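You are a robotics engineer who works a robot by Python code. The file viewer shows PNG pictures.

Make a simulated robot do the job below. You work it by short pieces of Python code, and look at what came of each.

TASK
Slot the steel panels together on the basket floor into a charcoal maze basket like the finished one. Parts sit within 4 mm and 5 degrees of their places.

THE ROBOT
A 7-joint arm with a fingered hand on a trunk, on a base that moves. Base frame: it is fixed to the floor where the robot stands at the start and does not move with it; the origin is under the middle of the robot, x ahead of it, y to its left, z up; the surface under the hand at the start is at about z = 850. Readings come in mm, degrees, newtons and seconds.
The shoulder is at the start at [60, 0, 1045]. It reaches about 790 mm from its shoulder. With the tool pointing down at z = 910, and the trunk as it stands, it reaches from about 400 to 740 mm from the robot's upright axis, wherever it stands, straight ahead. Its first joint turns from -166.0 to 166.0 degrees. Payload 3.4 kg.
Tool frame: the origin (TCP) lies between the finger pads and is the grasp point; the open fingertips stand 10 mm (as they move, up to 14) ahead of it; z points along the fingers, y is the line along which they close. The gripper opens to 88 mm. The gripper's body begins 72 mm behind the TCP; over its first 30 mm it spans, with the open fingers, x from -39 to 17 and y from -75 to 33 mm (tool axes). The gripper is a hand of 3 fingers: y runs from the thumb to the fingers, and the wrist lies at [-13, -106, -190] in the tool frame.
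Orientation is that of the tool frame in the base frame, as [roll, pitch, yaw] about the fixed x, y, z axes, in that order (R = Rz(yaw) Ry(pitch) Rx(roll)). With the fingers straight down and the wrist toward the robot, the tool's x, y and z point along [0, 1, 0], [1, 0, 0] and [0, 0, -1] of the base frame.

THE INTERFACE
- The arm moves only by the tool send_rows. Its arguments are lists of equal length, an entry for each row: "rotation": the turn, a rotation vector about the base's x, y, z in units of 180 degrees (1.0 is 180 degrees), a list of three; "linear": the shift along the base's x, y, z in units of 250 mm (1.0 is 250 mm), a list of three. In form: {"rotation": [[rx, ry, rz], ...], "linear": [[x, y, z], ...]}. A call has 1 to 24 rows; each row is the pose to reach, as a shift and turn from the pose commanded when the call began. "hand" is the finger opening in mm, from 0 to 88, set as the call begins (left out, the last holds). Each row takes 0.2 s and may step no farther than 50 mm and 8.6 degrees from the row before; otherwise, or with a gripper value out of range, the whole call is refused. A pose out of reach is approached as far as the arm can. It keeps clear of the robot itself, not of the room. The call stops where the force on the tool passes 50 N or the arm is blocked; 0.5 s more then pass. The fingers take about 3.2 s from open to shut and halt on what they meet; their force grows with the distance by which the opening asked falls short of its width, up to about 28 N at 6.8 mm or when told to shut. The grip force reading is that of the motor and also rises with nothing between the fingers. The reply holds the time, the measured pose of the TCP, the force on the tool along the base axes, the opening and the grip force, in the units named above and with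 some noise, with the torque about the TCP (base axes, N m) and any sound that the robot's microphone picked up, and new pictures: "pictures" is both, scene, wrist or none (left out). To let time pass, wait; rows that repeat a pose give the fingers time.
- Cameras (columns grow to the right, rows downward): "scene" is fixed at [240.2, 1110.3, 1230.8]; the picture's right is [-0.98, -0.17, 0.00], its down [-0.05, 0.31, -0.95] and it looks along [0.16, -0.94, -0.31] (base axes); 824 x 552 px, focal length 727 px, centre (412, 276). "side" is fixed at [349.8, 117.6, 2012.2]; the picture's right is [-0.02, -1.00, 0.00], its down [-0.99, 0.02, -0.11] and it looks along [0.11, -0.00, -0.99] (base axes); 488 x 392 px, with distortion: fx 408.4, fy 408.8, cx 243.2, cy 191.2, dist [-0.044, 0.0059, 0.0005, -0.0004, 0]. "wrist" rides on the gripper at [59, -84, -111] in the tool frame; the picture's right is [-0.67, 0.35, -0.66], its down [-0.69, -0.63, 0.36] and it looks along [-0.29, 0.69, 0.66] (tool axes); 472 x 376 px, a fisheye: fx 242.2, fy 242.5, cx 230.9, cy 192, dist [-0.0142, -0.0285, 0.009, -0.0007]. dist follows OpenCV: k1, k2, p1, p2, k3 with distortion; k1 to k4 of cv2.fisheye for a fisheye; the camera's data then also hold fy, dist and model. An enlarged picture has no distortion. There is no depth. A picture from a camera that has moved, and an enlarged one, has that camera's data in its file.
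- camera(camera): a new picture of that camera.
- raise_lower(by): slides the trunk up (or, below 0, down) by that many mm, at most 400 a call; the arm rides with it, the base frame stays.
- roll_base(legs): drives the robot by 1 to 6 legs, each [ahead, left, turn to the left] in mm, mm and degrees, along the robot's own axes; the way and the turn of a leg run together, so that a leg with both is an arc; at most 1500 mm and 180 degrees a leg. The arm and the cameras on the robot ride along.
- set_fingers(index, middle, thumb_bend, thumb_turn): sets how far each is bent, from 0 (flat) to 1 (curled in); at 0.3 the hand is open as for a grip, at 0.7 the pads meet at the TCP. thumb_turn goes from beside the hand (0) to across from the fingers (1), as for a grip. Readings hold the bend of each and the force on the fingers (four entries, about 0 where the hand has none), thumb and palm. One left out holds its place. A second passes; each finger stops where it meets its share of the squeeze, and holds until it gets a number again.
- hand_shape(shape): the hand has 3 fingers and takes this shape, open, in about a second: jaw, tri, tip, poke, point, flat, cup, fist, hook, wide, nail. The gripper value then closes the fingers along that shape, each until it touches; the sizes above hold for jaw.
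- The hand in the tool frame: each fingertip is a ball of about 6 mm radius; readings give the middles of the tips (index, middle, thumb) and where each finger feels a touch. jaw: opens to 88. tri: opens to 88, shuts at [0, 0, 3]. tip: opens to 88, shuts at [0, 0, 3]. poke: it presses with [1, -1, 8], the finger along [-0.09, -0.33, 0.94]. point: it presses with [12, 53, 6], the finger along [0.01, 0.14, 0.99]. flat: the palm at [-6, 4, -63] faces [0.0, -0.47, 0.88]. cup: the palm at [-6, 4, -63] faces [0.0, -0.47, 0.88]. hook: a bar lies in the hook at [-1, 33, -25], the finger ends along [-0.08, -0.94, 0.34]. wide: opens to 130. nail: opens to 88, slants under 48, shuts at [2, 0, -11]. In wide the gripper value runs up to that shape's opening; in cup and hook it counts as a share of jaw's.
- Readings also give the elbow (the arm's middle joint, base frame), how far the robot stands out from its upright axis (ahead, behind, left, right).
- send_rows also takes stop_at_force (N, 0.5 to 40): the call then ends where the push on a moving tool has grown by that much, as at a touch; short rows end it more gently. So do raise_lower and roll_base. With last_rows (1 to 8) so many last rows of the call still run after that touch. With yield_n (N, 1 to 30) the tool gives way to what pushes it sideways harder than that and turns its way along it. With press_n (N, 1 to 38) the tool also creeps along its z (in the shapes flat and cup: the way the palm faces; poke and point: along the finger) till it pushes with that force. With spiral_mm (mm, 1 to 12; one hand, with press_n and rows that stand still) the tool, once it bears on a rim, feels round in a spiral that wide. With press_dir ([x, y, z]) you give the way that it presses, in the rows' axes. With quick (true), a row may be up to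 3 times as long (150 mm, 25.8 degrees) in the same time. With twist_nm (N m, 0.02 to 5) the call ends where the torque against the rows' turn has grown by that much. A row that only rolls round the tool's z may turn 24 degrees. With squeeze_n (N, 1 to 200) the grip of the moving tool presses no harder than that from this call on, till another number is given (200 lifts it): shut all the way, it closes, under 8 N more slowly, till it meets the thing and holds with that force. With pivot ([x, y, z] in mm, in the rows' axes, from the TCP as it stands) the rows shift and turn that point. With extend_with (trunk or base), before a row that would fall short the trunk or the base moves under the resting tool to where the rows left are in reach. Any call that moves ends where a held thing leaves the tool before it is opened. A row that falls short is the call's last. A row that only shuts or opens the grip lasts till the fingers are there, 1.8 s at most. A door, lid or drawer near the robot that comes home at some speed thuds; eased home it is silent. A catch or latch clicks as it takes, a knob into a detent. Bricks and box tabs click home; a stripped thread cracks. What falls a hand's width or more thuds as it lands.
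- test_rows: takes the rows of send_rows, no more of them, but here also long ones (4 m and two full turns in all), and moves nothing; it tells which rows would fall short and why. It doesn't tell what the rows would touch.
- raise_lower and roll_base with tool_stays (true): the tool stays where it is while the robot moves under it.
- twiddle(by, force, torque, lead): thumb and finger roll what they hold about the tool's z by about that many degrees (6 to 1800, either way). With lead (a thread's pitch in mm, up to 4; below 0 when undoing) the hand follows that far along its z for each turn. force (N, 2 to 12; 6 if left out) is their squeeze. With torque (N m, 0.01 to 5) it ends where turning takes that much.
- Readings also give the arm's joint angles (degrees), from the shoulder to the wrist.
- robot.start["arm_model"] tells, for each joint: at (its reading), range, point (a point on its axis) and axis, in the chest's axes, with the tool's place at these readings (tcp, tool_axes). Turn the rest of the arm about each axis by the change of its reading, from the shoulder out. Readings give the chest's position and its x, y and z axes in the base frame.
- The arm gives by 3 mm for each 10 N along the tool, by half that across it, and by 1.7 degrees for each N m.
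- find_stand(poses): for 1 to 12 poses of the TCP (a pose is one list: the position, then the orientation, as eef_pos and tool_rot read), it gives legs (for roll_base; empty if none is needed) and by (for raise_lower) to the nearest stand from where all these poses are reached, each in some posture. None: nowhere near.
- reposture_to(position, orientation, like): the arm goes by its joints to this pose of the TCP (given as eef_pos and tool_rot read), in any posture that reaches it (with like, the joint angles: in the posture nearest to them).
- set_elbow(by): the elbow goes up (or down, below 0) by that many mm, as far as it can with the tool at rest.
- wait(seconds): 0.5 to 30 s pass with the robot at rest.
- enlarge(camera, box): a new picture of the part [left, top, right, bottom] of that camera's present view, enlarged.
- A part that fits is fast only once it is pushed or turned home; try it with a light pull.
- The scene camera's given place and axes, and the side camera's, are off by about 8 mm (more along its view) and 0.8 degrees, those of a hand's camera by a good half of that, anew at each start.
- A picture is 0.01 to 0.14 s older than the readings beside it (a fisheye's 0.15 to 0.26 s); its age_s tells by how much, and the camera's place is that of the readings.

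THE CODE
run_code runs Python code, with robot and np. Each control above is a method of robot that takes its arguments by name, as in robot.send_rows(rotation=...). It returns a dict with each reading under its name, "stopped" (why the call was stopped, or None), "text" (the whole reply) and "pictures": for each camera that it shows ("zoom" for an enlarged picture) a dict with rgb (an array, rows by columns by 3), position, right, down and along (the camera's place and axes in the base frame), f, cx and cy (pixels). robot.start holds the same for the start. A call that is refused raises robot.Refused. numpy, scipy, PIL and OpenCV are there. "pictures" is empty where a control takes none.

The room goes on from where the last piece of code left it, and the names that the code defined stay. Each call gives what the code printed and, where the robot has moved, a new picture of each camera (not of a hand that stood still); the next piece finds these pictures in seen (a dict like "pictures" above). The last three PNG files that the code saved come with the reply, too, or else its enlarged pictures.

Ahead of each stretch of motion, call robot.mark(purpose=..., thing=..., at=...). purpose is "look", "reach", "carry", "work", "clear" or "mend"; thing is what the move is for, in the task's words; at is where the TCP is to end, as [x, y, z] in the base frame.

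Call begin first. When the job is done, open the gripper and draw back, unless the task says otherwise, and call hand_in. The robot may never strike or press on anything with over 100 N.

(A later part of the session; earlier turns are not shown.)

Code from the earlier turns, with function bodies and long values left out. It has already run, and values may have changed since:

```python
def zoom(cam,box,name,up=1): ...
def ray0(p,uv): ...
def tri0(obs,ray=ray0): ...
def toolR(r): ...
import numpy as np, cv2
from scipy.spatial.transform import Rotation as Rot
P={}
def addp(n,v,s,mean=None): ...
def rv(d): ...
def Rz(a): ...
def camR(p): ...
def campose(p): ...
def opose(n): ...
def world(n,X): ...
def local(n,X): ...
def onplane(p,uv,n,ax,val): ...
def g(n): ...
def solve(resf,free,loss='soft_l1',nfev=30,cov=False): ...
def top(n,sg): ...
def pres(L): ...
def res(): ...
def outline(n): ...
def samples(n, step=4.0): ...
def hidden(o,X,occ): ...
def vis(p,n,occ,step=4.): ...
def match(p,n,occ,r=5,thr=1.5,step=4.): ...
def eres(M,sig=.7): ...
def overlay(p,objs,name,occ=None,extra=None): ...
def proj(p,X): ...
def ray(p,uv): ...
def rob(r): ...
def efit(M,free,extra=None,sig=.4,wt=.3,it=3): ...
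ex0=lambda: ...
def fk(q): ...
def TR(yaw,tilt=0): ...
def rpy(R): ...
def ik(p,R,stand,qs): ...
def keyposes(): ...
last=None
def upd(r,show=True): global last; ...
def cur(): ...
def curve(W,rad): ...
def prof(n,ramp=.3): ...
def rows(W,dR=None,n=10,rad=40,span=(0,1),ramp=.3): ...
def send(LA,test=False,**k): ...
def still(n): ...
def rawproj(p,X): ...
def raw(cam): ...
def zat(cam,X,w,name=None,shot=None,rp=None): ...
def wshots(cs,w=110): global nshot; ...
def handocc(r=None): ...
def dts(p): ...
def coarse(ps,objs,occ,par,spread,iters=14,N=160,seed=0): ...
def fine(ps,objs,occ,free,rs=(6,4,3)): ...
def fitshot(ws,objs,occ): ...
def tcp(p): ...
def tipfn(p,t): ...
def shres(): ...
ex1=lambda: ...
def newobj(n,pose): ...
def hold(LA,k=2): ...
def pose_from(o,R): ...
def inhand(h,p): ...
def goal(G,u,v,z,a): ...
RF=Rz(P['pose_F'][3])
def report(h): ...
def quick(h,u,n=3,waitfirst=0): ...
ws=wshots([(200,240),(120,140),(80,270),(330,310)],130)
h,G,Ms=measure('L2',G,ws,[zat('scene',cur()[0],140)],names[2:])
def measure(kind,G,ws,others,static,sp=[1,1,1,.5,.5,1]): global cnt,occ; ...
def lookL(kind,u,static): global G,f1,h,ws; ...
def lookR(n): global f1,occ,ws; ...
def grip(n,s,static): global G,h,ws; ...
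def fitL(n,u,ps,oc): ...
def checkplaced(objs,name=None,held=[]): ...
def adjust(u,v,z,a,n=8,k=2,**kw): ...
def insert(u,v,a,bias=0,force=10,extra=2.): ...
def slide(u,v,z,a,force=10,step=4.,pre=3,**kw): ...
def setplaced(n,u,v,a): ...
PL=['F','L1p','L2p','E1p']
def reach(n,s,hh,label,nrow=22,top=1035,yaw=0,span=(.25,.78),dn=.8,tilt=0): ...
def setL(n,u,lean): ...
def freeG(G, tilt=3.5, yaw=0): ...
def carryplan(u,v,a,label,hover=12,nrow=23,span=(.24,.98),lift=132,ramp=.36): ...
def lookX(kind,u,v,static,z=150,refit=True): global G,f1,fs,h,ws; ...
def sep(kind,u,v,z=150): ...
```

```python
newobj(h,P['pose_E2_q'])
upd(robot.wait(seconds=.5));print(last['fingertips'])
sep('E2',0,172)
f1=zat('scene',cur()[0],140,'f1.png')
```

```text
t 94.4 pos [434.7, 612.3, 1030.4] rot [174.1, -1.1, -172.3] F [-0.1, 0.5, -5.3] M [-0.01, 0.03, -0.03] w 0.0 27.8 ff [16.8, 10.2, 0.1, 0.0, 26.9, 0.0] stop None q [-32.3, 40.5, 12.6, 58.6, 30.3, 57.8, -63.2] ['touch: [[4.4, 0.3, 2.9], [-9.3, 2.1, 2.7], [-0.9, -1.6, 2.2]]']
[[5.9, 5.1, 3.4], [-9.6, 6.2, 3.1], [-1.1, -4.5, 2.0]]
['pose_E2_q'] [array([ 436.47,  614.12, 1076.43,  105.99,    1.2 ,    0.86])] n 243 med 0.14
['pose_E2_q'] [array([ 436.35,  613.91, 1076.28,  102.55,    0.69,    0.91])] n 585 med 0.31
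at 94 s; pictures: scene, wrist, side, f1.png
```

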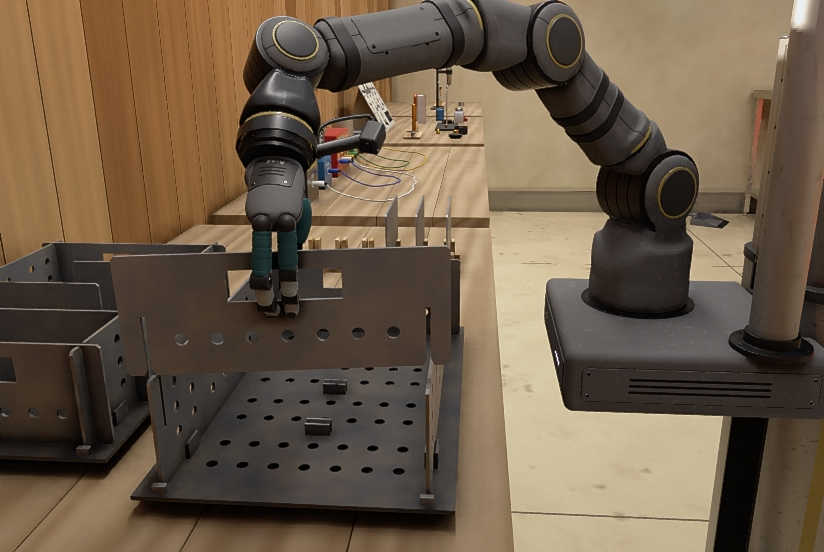

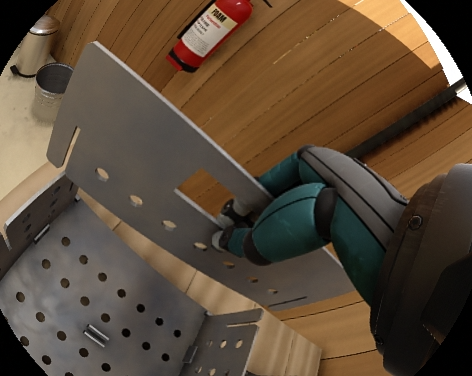

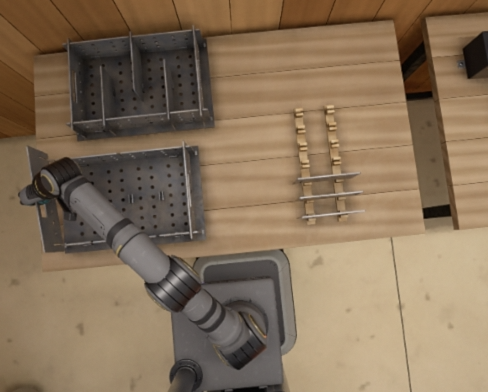

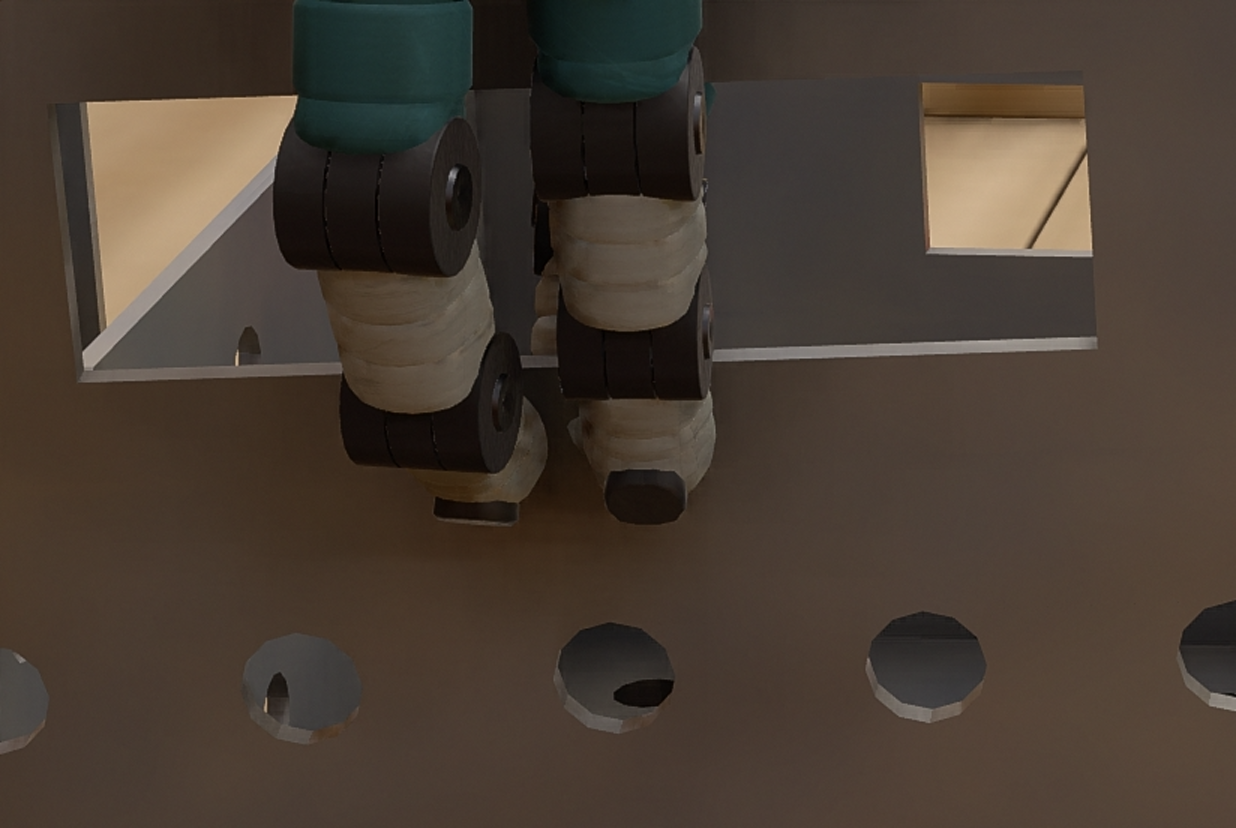

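```python
newobj(h,P['pose_E2_q'])
r=send(still(4),squeeze_n=16);print(r['fingertips'])
sep('E2',0,172)
f1=zat('scene',cur()[0],140,'f1.png')
```

```text
t 95.7 pos [434.7, 612.3, 1030.4] rot [174.1, -1.1, -172.3] F [1.0, -0.1, -4.3] M [0.0, -0.01, 0.01] w 0.0 16.3 ff [10.1, 5.1, 0.1, 0.2, 15.5, 0.0] stop None q [-32.3, 40.5, 12.6, 58.6, 30.3, 57.7, -63.2] ['touch: [[5.9, 1.0, 2.7], [-9.3, 1.2, 1.3], [0.2, -2.0, 1.7]]']
[[6.6, 4.3, 3.1], [-9.0, 5.2, 2.9], [-0.3, -6.5, 2.1]]
['pose_E2_q'] [array([ 436.12,  611.11, 1076.03,  101.34,    2.12,   -1.66])] n 248 med 0.14
['pose_E2_q'] [array([ 436.04,  611.02, 1075.87,  100.02,    1.8 ,   -1.71])] n 578 med 0.3
at 96 s; pictures: scene, wrist, side, f1.png
```

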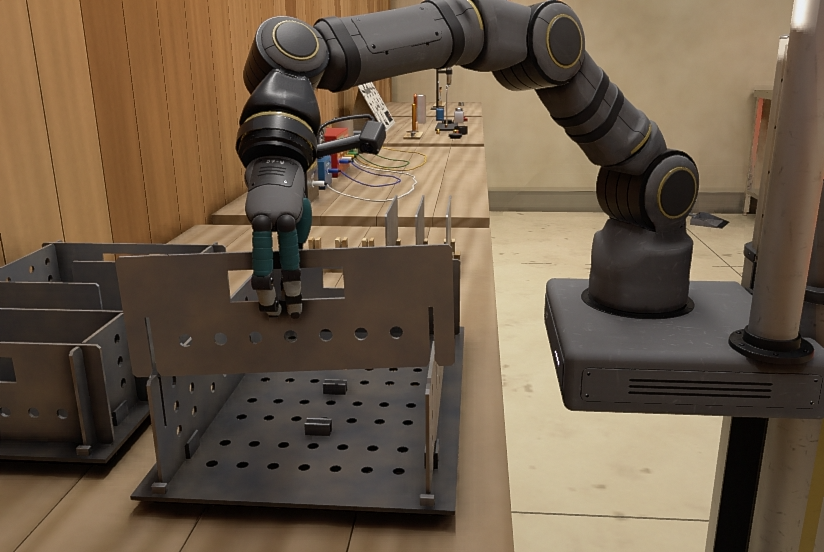

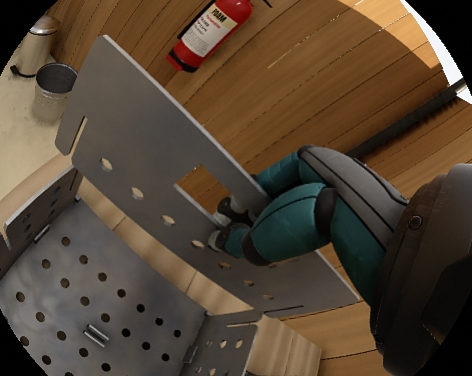

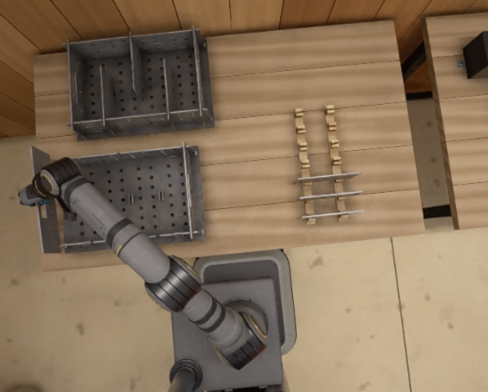

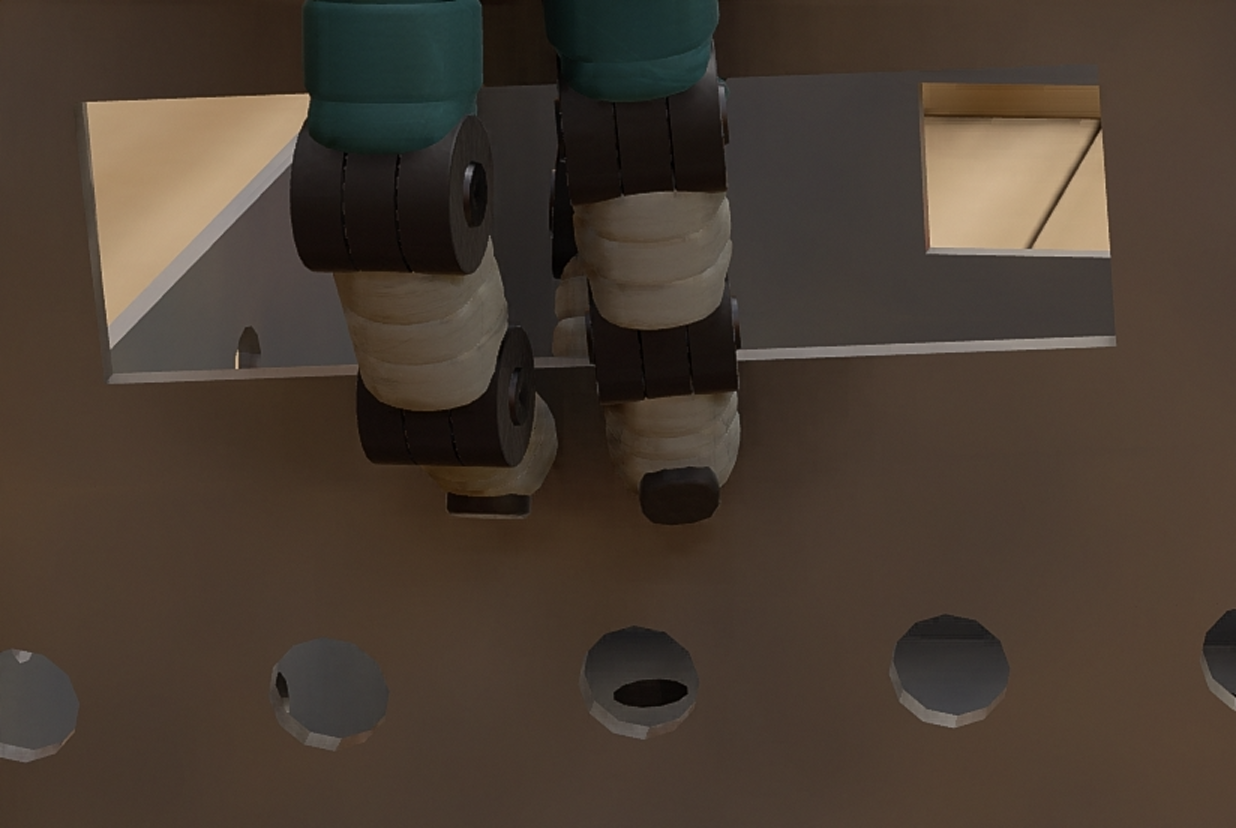

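```python
G=inhand('E2_q',ws[0])
adjust(0,171.8,205,90.15,8,3)
lookX('E2',0,172,PL,refit=False)
sep('E2',0,172)
```

```text
move [ 1.22  1.37 -0.17] [-1.46 -2.02 -4.7 ]
t 98.2 pos [437.7, 612.4, 1031.9] rot [176.0, 0.5, -176.9] F [0.3, -0.2, -5.6] M [0.0, -0.03, -0.02] w 0.0 16.3 ff [10.2, 5.0, 0.0, 0.1, 15.1, 0.0] stop None q [-34.8, 38.4, 10.2, 60.8, 27.7, 54.2, -58.0] ['touch: [[5.9, 1.8, 3.1], [-9.6, 0.2, 1.8], [0.9, -2.2, 3.4]]']
[[5.6, 5.5, 2.7], [-9.8, 3.6, 2.0], [2.6, -6.3, 1.7]]
['pose_E2_23'] [array([ 432.92,  611.14, 1075.9 ,   86.53,   -0.49,    0.37])] n 364 med 0.16
['shot35'] [array([ 2.29,  2.62,  0.1 ,  0.06, -0.01,  0.06])] n 536 med 0.23
joint [ 434.97  614.04 1076.02   86.51   -0.54    0.35] [0.26, 0.33, 0.21, 0.04, 0.31, 0.21, 0.29, 0.3, 0.34, 0.19, 0.07, 0.2, 0.26, 0.25, 0.22, 0.41, 0.31, 0.23]
tcp [ 438.02  614.4  1031.52] [ 175.84    0.46 -176.8 ] vs reading [ 0.32  2.   -0.38] tcp in panel [  0.82  -2.6  -44.52]
in hand [  2.7    3.03 -44.42] [-0.3   4.56 -6.69]
[[-110.4   188.39  104.25]
 [ 111.04  154.65  106.38]
 [  -0.53  172.29  205.31]]
['pose_E2_q'] [array([ 435.12,  613.96, 1076.08,   86.57,   -0.5 ,    0.34])] n 262 med 0.15
['pose_E2_q'] [array([ 434.99,  614.01, 1076.02,   86.47,   -0.53,    0.32])] n 570 med 0.24
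at 98 s; pictures: scene, wrist, side, f1.png, f2.png
```

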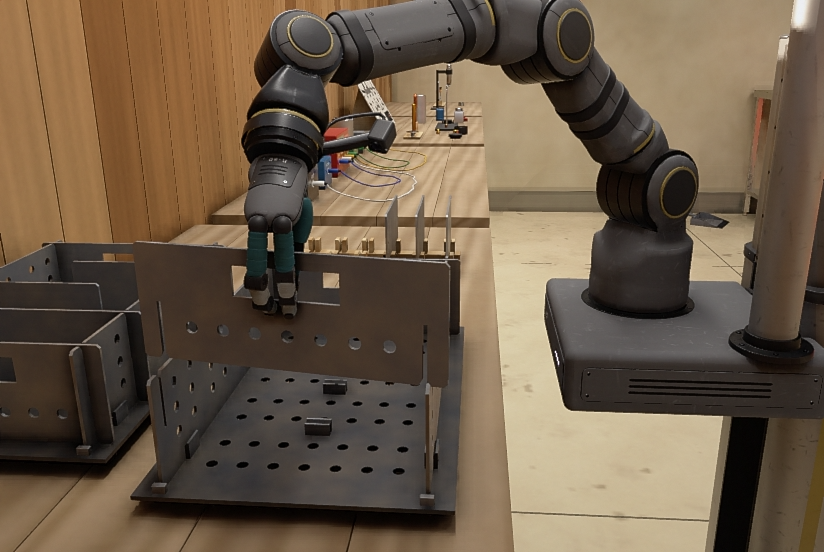

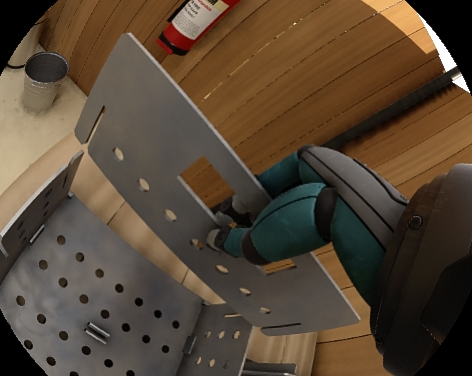

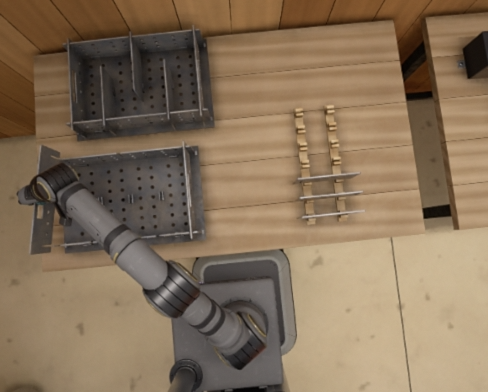

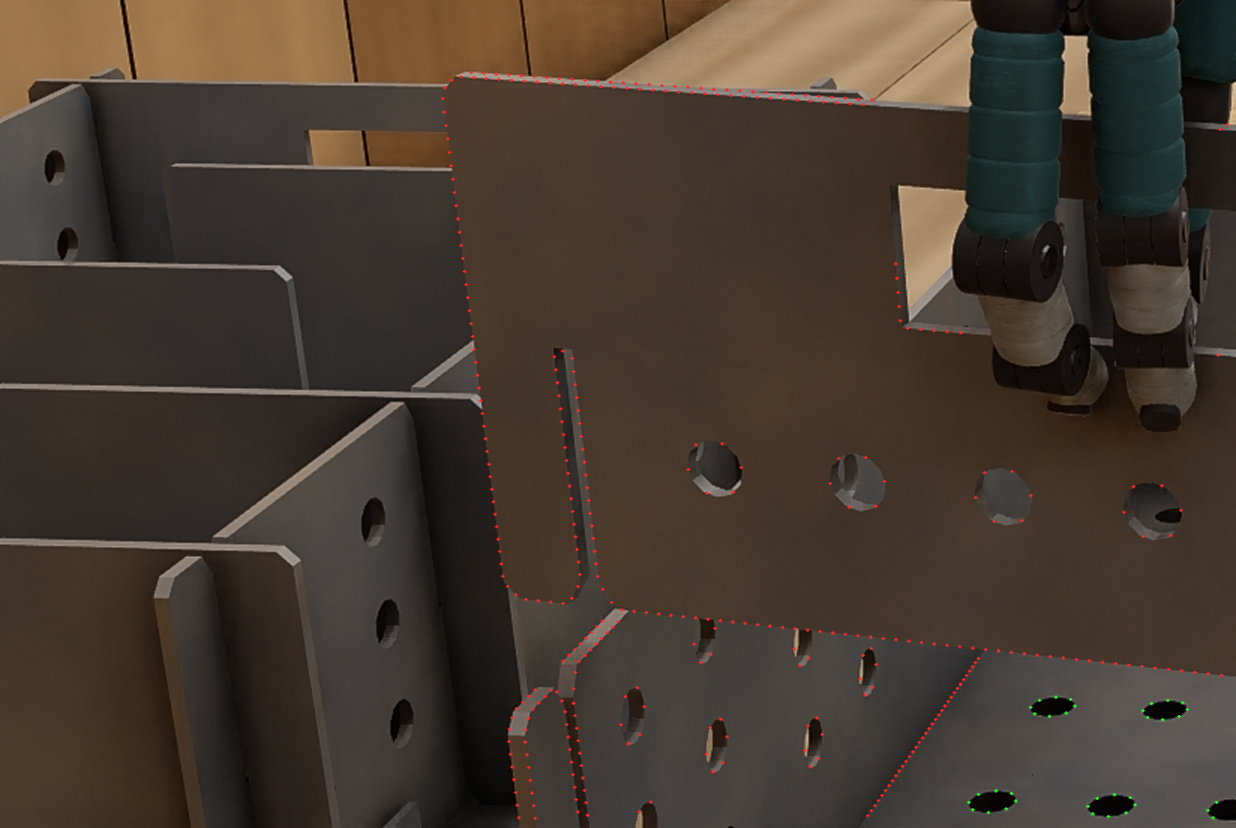

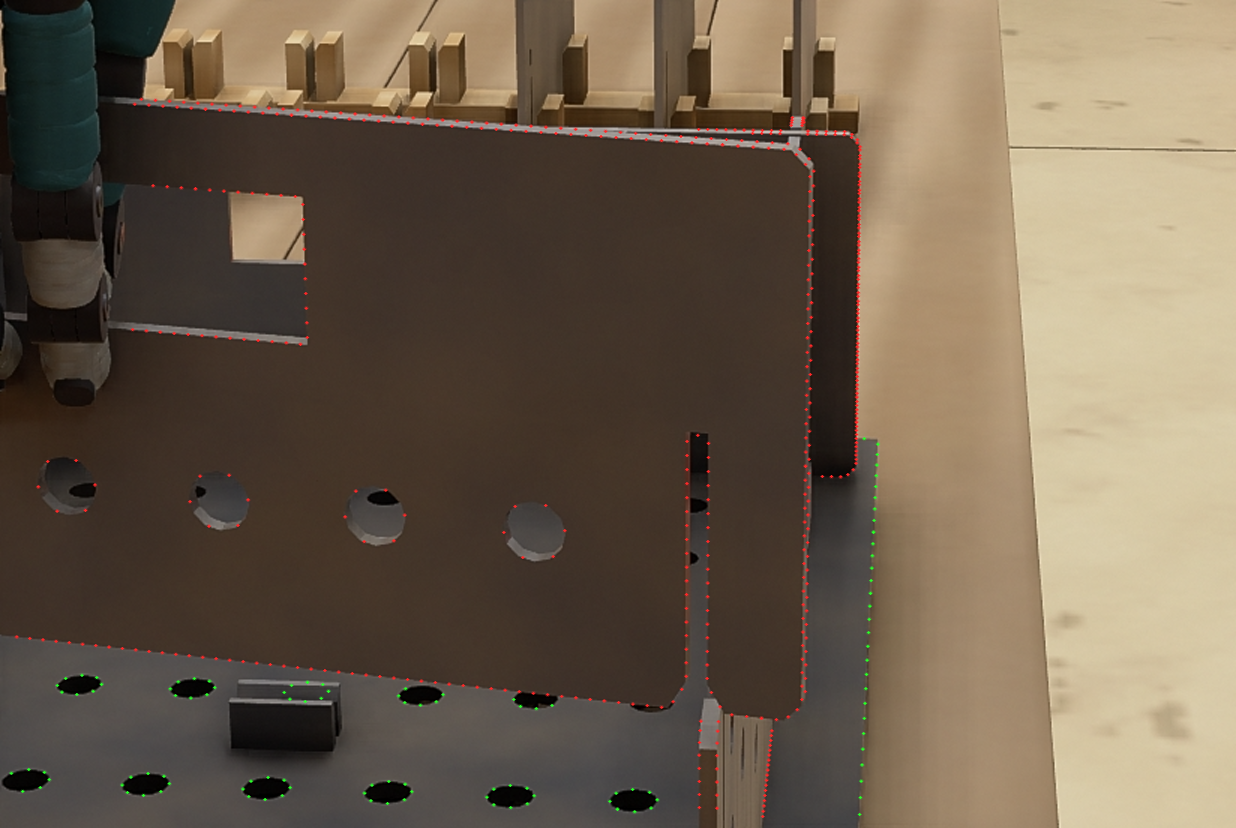

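```python
adjust(0,171.8,202.5,90.15,10,2)
lookX('E2',0,172,PL,refit=False)
sep('E2',0,172)
```

```text
move [ 0.03  0.26 -2.83] [0.34 0.55 8.82]
t 100.7 pos [436.7, 612.4, 1028.0] rot [175.6, 0.0, -168.4] F [0.0, -0.7, -4.9] M [0.03, -0.01, 0.0] w 0.0 15.9 ff [9.6, 5.7, 0.0, 0.1, 15.2, 0.1] stop None q [-32.9, 43.4, 12.7, 53.7, 28.2, 61.5, -64.8] ['touch: [[6.2, 1.1, 3.5], [-9.2, 2.1, 2.5], [1.5, -2.5, 2.9]]']
[[5.6, 5.5, 2.7], [-9.6, 4.7, 2.6], [1.0, -5.0, 2.1]]
['pose_E2_24'] [array([ 435.76,  611.32, 1071.83,   98.68,    1.02,    0.85])] n 356 med 0.15
['shot37'] [array([0.78, 2.52, 0.51, 0.11, 0.04, 0.17])] n 511 med 0.23
joint [ 436.23  613.69 1072.73   98.78    0.94    0.71] [0.39, 0.45, 0.41, 0.32, 0.52, 0.35, 0.48, 0.21, 0.36, 0.08, 0.18, 0.31, 0.3, 0.25, 0.46, 0.3, 0.88]
tcp [ 437.64  614.04 1028.08] [ 175.55    0.04 -168.36] vs reading [0.94 1.64 0.08] tcp in panel [  0.68  -2.18 -44.62]
in hand [  1.42   3.42 -44.52] [ 0.88  5.14 -2.9 ]
[[-112.62  163.44  103.86]
 [ 110.91  177.51  100.21]
 [   0.69  171.83  202.01]]
['pose_E2_q'] [array([ 436.35,  613.65, 1072.61,   98.81,    1.07,    0.62])] n 254 med 0.15
['pose_E2_q'] [array([ 436.26,  613.71, 1072.72,   98.74,    0.89,    0.8 ])] n 562 med 0.28
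at 101 s; pictures: scene, wrist, side, f1.png, f2.png
```

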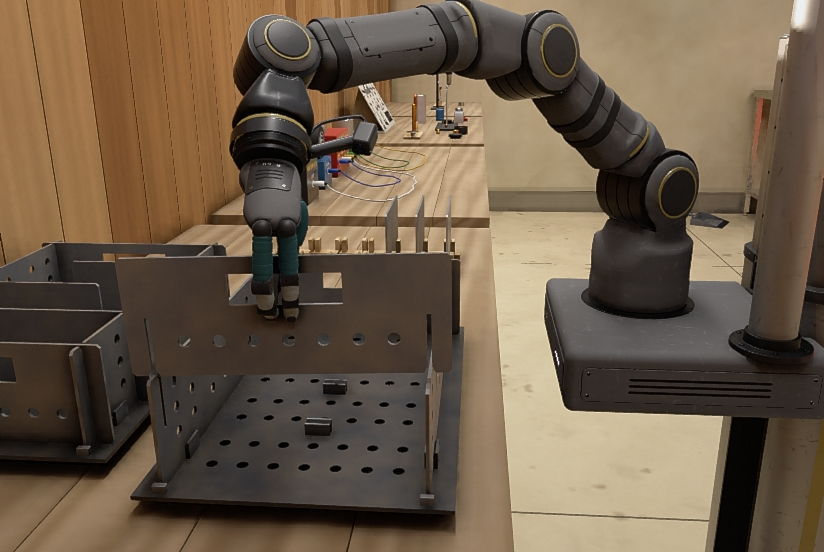

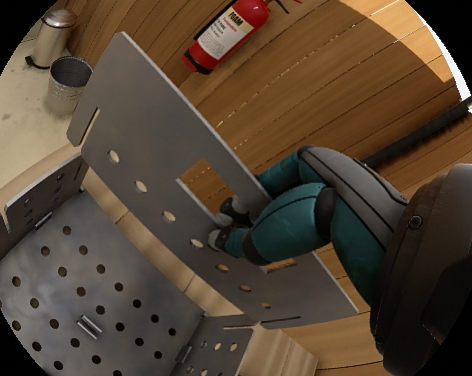

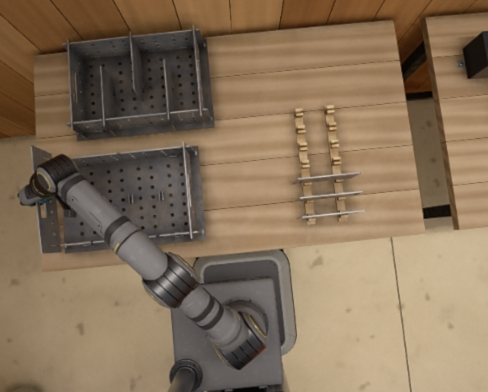

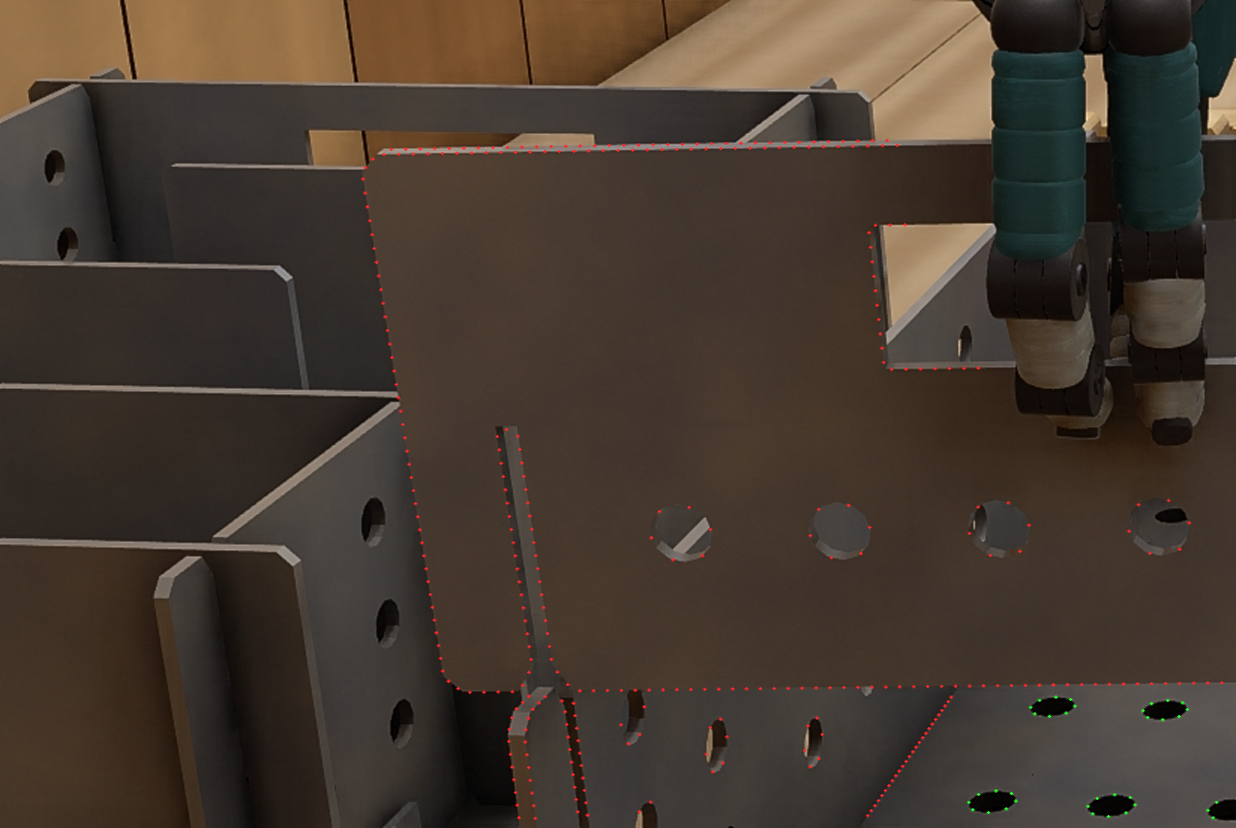

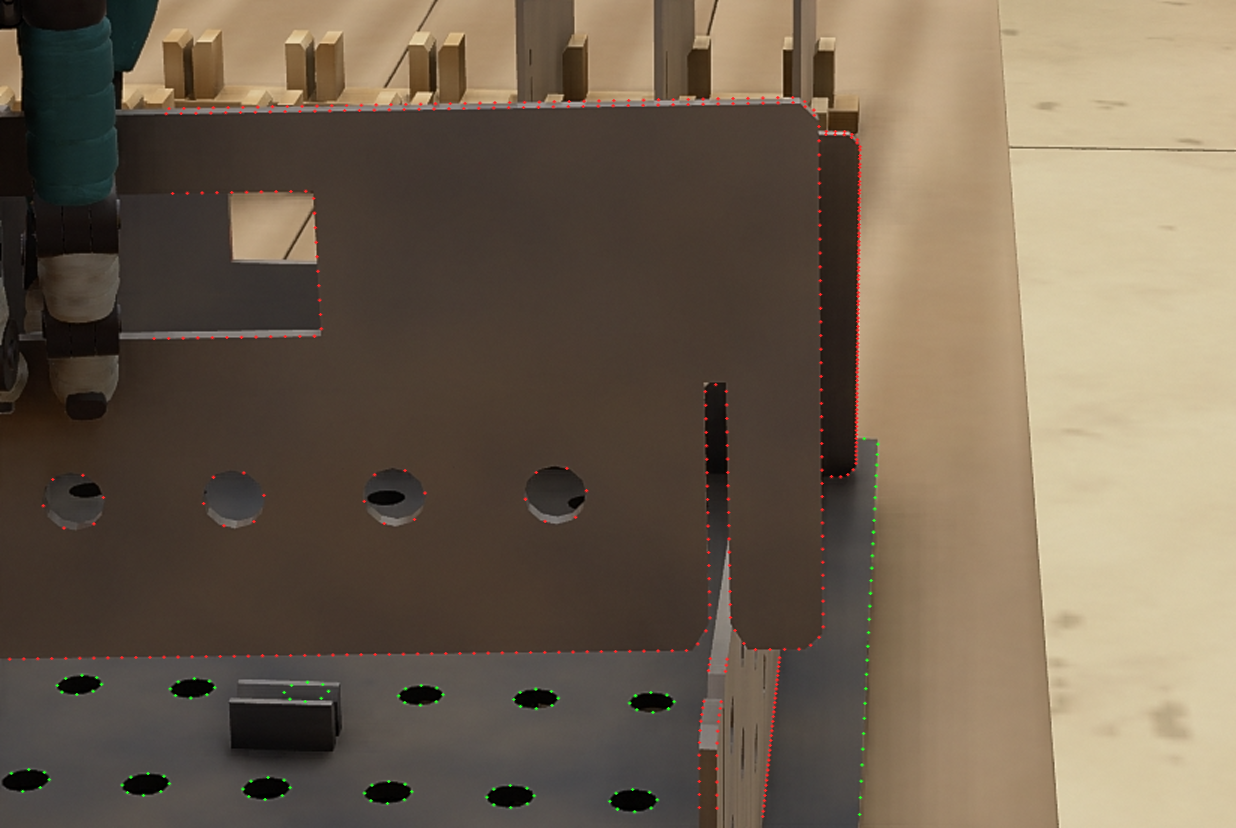

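```python
p,R=tcp(ws[0]);tg,Rt=goal(G,0,171.8,190,90.15)
d=tg-p;w=Rot.from_matrix(Rt@R.T).as_rotvec(degrees=True);print(d,w)
fr=np.r_[prof(4,.5),np.ones(5)];fz=np.array([0,0,.05,.2,.45,.75,.95,1,1])
r=send((np.c_[fr*d[0],fr*d[1],fz*d[2]],fr[:,None]*w),stop_at_force=7);print(r['fingertips'])
lookX('E2',0,172,PL,refit=False)
sep('E2',0,172)
```

```text
[  0.01   0.44 -11.98] [ 0.82 -0.84 -3.46]
t 102.7 pos [436.3, 612.8, 1016.3] rot [175.0, 1.1, -171.7] F [0.3, -1.4, -5.1] M [0.0, -0.01, -0.02] w 0.0 16.1 ff [9.0, 5.7, 0.0, 0.1, 14.7, 0.0] stop None q [-32.6, 40.5, 12.9, 60.9, 29.1, 54.6, -65.0] ['touch: [[6.2, 1.3, 2.9], [-8.8, 2.2, 3.5], [0.2, -2.0, 2.9]]']
[[5.8, 4.5, 3.8], [-8.8, 5.1, 2.1], [-0.6, -4.5, 1.1]]
['pose_E2_25'] [array([ 434.6 ,  612.22, 1059.8 ,  100.29,   -0.01,    0.79])] n 338 med 0.11
['shot39'] [array([ 0.57,  2.05,  0.81,  0.06, -0.04,  0.13])] n 497 med 0.23
joint [ 435.27  614.66 1060.38  100.45    0.07    0.75] [0.31, 0.55, 0.36, 0.08, 0.49, 0.23, 0.4, 0.14, 0.33, 0.18, 0.87, 0.63, 0.26, 0.7, 0.23, 0.37, 0.59, 0.56]
tcp [ 437.28  614.75 1016.32] [ 174.97    1.18 -171.63] vs reading [0.98 1.95 0.02] tcp in panel [  0.3   -2.06 -44.05]
in hand [  1.1    4.07 -43.9 ] [1.34 5.76 2.04]
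[[-111.71  161.24   89.81]
 [ 111.34  181.86   89.52]
 [  -0.18  172.88  189.66]]
['pose_E2_q'] [array([ 435.15,  614.55, 1060.57,  100.43,    0.01,    0.76])] n 236 med 0.12
['pose_E2_q'] [array([ 435.32,  614.66, 1060.33,  100.43,    0.07,    0.77])] n 569 med 0.28
at 103 s; pictures: scene, wrist, side, f1.png, f2.png
```

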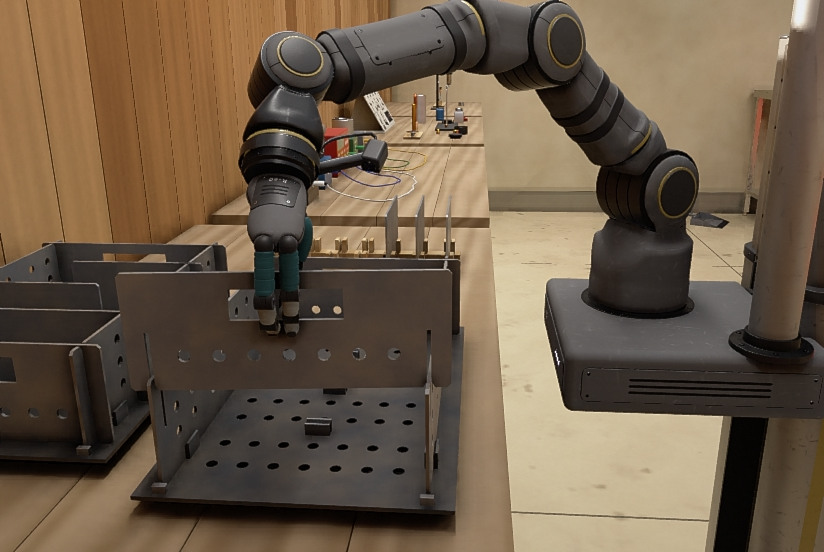

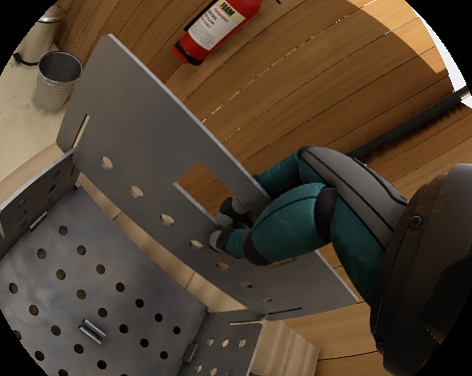

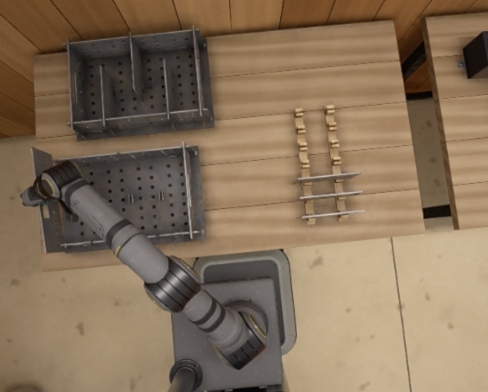

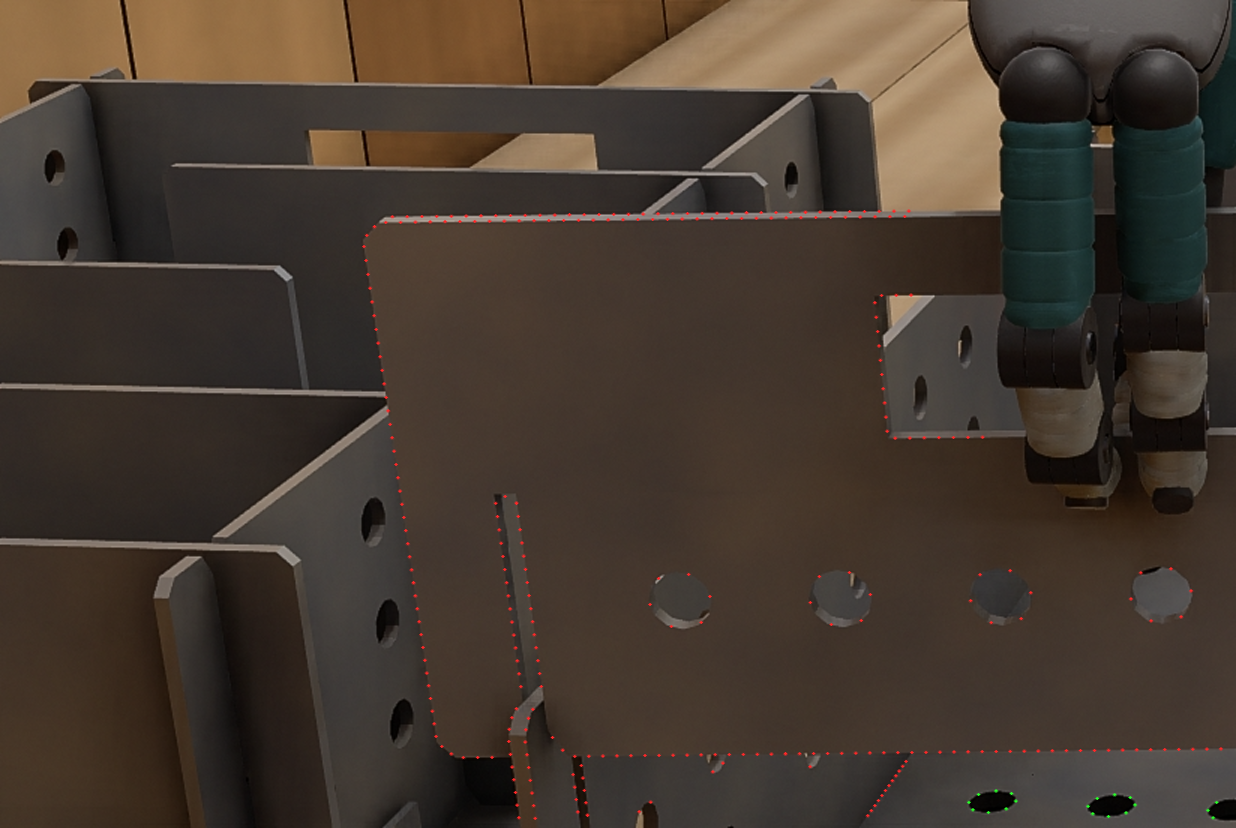

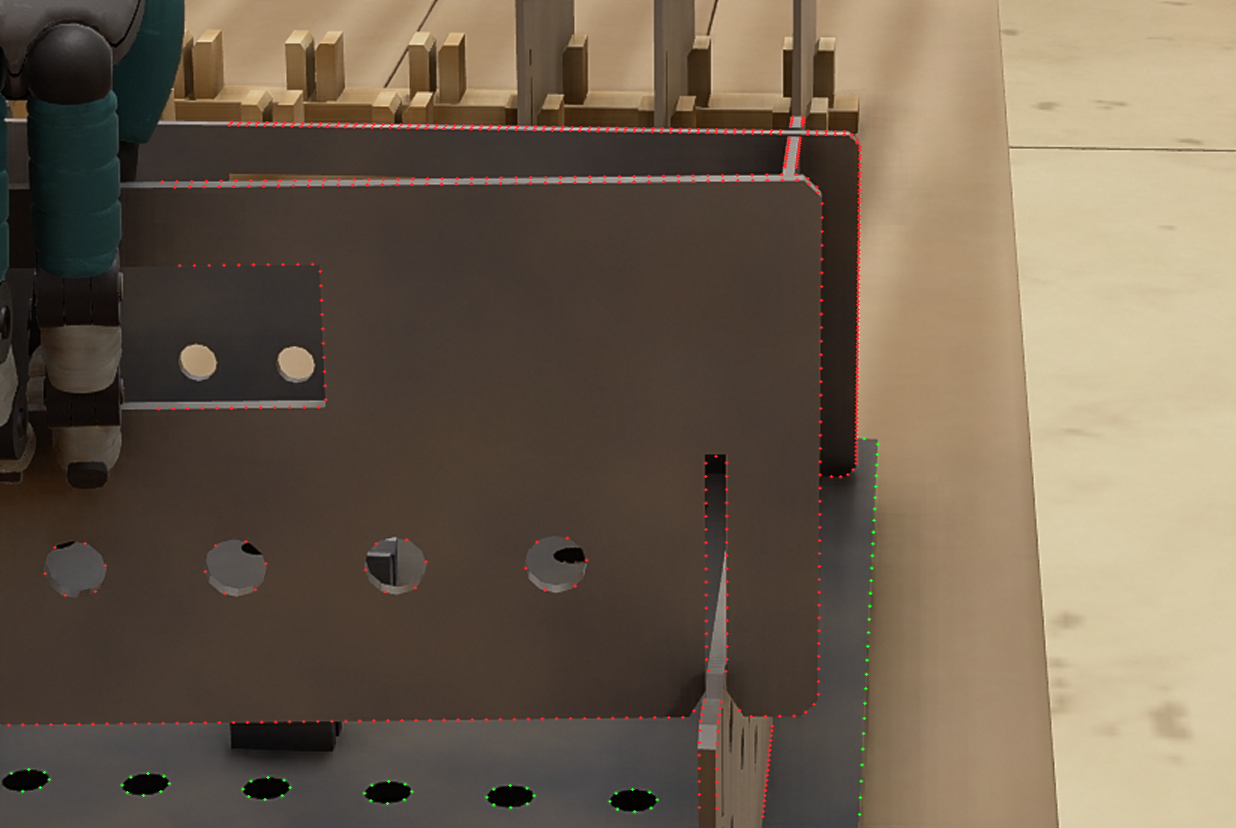

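```python
robot.mark(purpose='work',thing='second end panel',at=goal(G,0,172,100,90)[0].tolist())
adjust(-.1,171.8,189.5,90.15,6,1,stop_at_force=8)
lookX('E2',0,172,PL,refit=False)
sep('E2',0,172)
```

```text
move [ 0.18 -0.67 -0.16] [ 0.75  0.03 -5.13]
t 104.4 pos [436.9, 611.7, 1015.6] rot [174.2, 1.1, -176.7] F [0.0, 0.6, -4.3] M [0.04, -0.02, 0.01] w 0.0 16.0 ff [8.8, 5.9, 0.0, 0.0, 14.5, 0.1] stop None q [-32.9, 37.6, 12.2, 66.0, 29.8, 49.4, -62.1] ['touch: [[6.2, 1.2, 3.8], [-9.2, 1.5, 2.7], [0.7, -1.6, 1.7]]']
[[5.8, 4.5, 3.8], [-7.9, 6.1, 3.4], [-1.4, -5.5, 1.3]]
['pose_E2_26'] [array([ 435.7 ,  612.31, 1059.48,   99.92,   -0.4 ,    0.05])] n 339 med 0.14
['shot41'] [array([-0.48,  0.69,  0.25,  0.03,  0.08,  0.25])] n 498 med 0.37
joint [ 435.    613.18 1059.62  100.16   -0.2    -0.08] [0.27, 0.36, 0.2, 0.11, 0.2, 1.36, 0.88, 2.69, 1.08, 0.17, 0.19, 0.16, 0.32, 0.4, 0.3, 0.47, 0.7, 0.7]
tcp [ 436.92  613.85 1015.62] [ 174.12    0.97 -176.46] vs reading [0.02 2.15 0.02] tcp in panel [  0.27  -1.85 -44.01]
in hand [  1.21   3.96 -43.85] [1.11 5.73 6.58]
[[-111.81  161.83   88.52]
 [ 111.33  181.32   89.29]
 [  -0.57  171.43  188.91]]
['pose_E2_q'] [array([ 434.91,  613.2 , 1059.69,  100.16,   -0.26,   -0.03])] n 230 med 0.12
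['pose_E2_q'] [array([ 435.39,  614.09, 1059.52,   99.56,    0.18,    0.56])] n 585 med 0.27
at 104 s; pictures: scene, wrist, side, f1.png, f2.png
```

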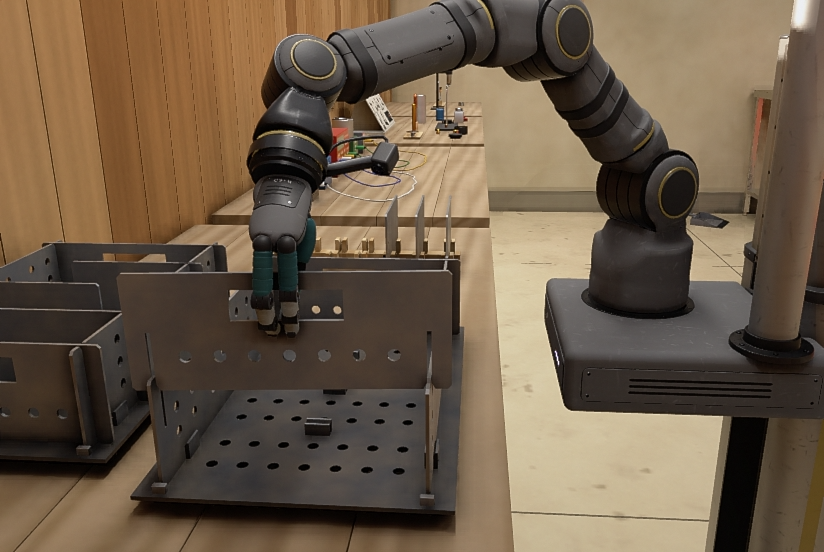

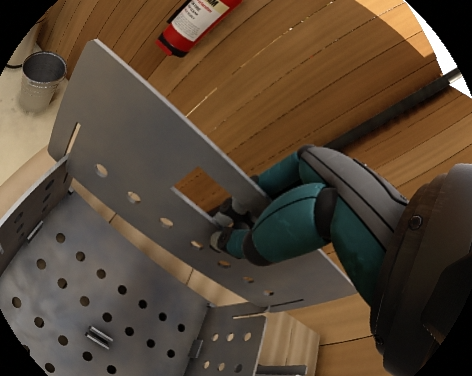

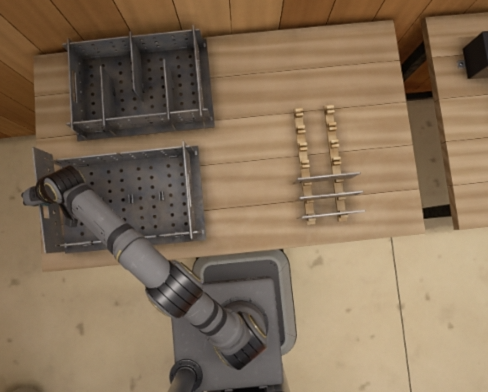

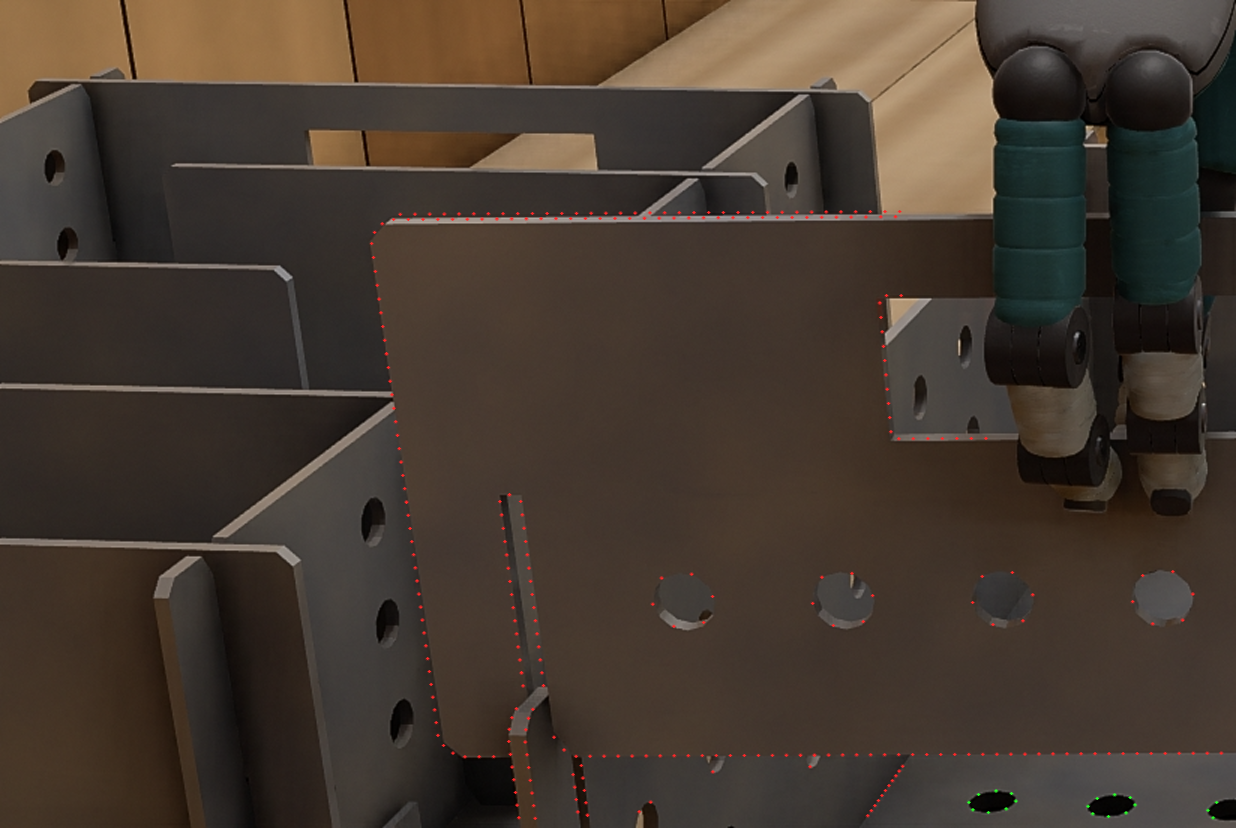

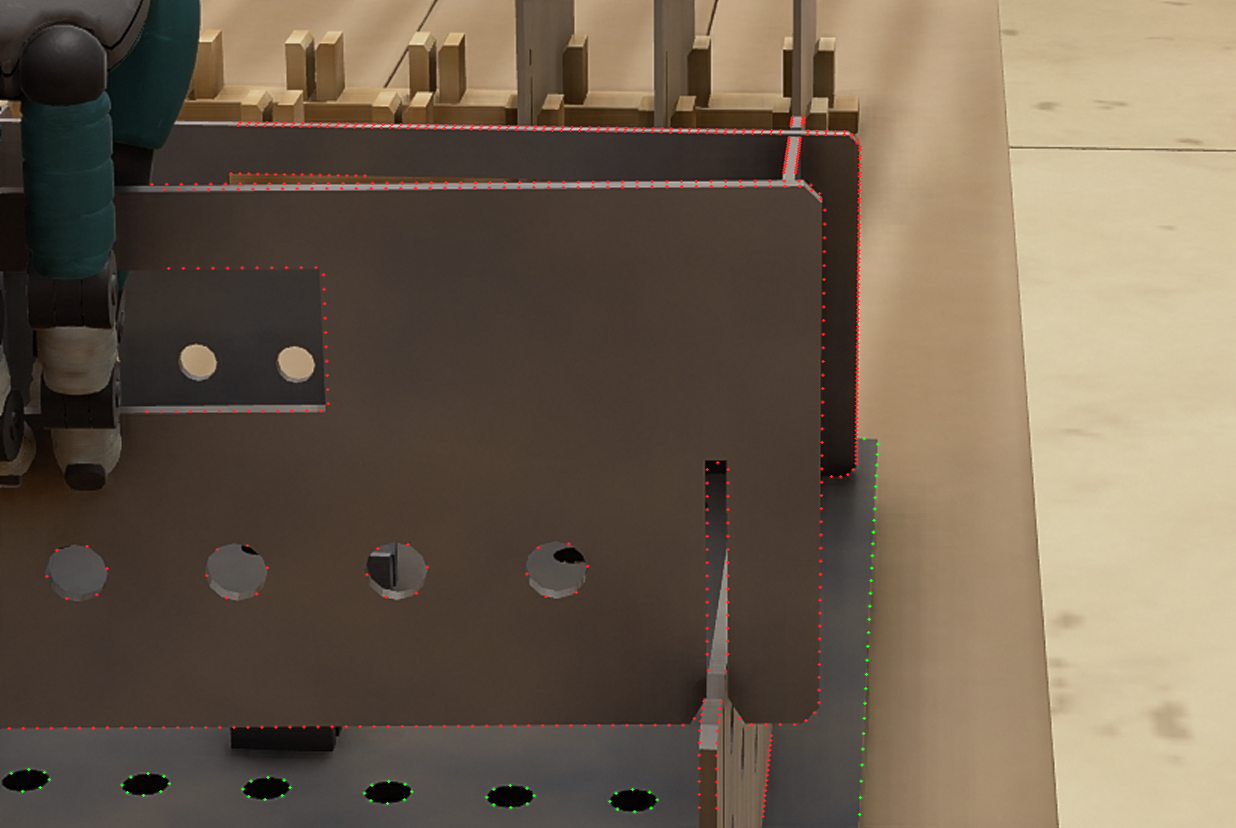

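```python
fr=np.r_[prof(4,.5),1]
r=send((fr[:,None]*(RF@[.1,-.2,0]),fr[:,None]*np.array([0,0,-3.2])),stop_at_force=8);print(r['fingertips'])
lookX('E2',0,172,PL,refit=False)
sep('E2',0,172)
```

```text
t 105.9 pos [436.8, 611.8, 1015.6] rot [174.1, 1.1, 179.8] F [-0.6, -0.6, -5.1] M [-0.02, 0.02, 0.04] w 0.0 16.2 ff [9.0, 5.2, 0.0, 0.0, 14.3, 0.0] stop None q [-33.7, 35.9, 11.4, 68.6, 29.6, 46.4, -59.3] ['touch: [[5.6, 1.2, 3.3], [-8.6, 1.7, 2.6], [1.4, -2.1, 2.6]]']
[[5.8, 4.5, 3.8], [-7.9, 6.1, 3.4], [0.5, -4.9, 2.2]]
['pose_E2_27'] [array([ 433.77,  611.89, 1058.03,   95.72,    0.3 ,    0.23])] n 342 med 0.16
['shot43'] [array([ 1.76,  1.47,  0.76,  0.09, -0.03,  0.06])] n 481 med 0.29
joint [ 435.23  613.59 1059.     95.67    0.19    0.14] [0.36, 0.36, 0.36, 0.38, 0.32, 0.48, 0.46, 0.44, 0.36, 0.14, 0.15, 0.46, 0.31, 0.43, 0.3, 0.3, 0.8, 0.14, 0.3]
tcp [ 437.31  613.94 1014.95] [174.     1.06 179.95] vs reading [ 0.51  2.14 -0.65] tcp in panel [  0.25  -2.24 -44.04]
in hand [  1.25   4.26 -43.88] [1.54 6.09 5.66]
[[-112.62  170.58   88.65]
 [ 111.37  172.55   87.92]
 [  -0.31  171.82  188.29]]
['pose_E2_q'] [array([ 435.42,  613.6 , 1058.99,   95.76,    0.26,    0.15])] n 230 med 0.15
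['pose_E2_q'] [array([ 435.22,  613.54, 1059.07,   95.59,    0.17,   -0.12])] n 611 med 0.22
at 106 s; pictures: scene, wrist, side, f1.png, f2.png
```

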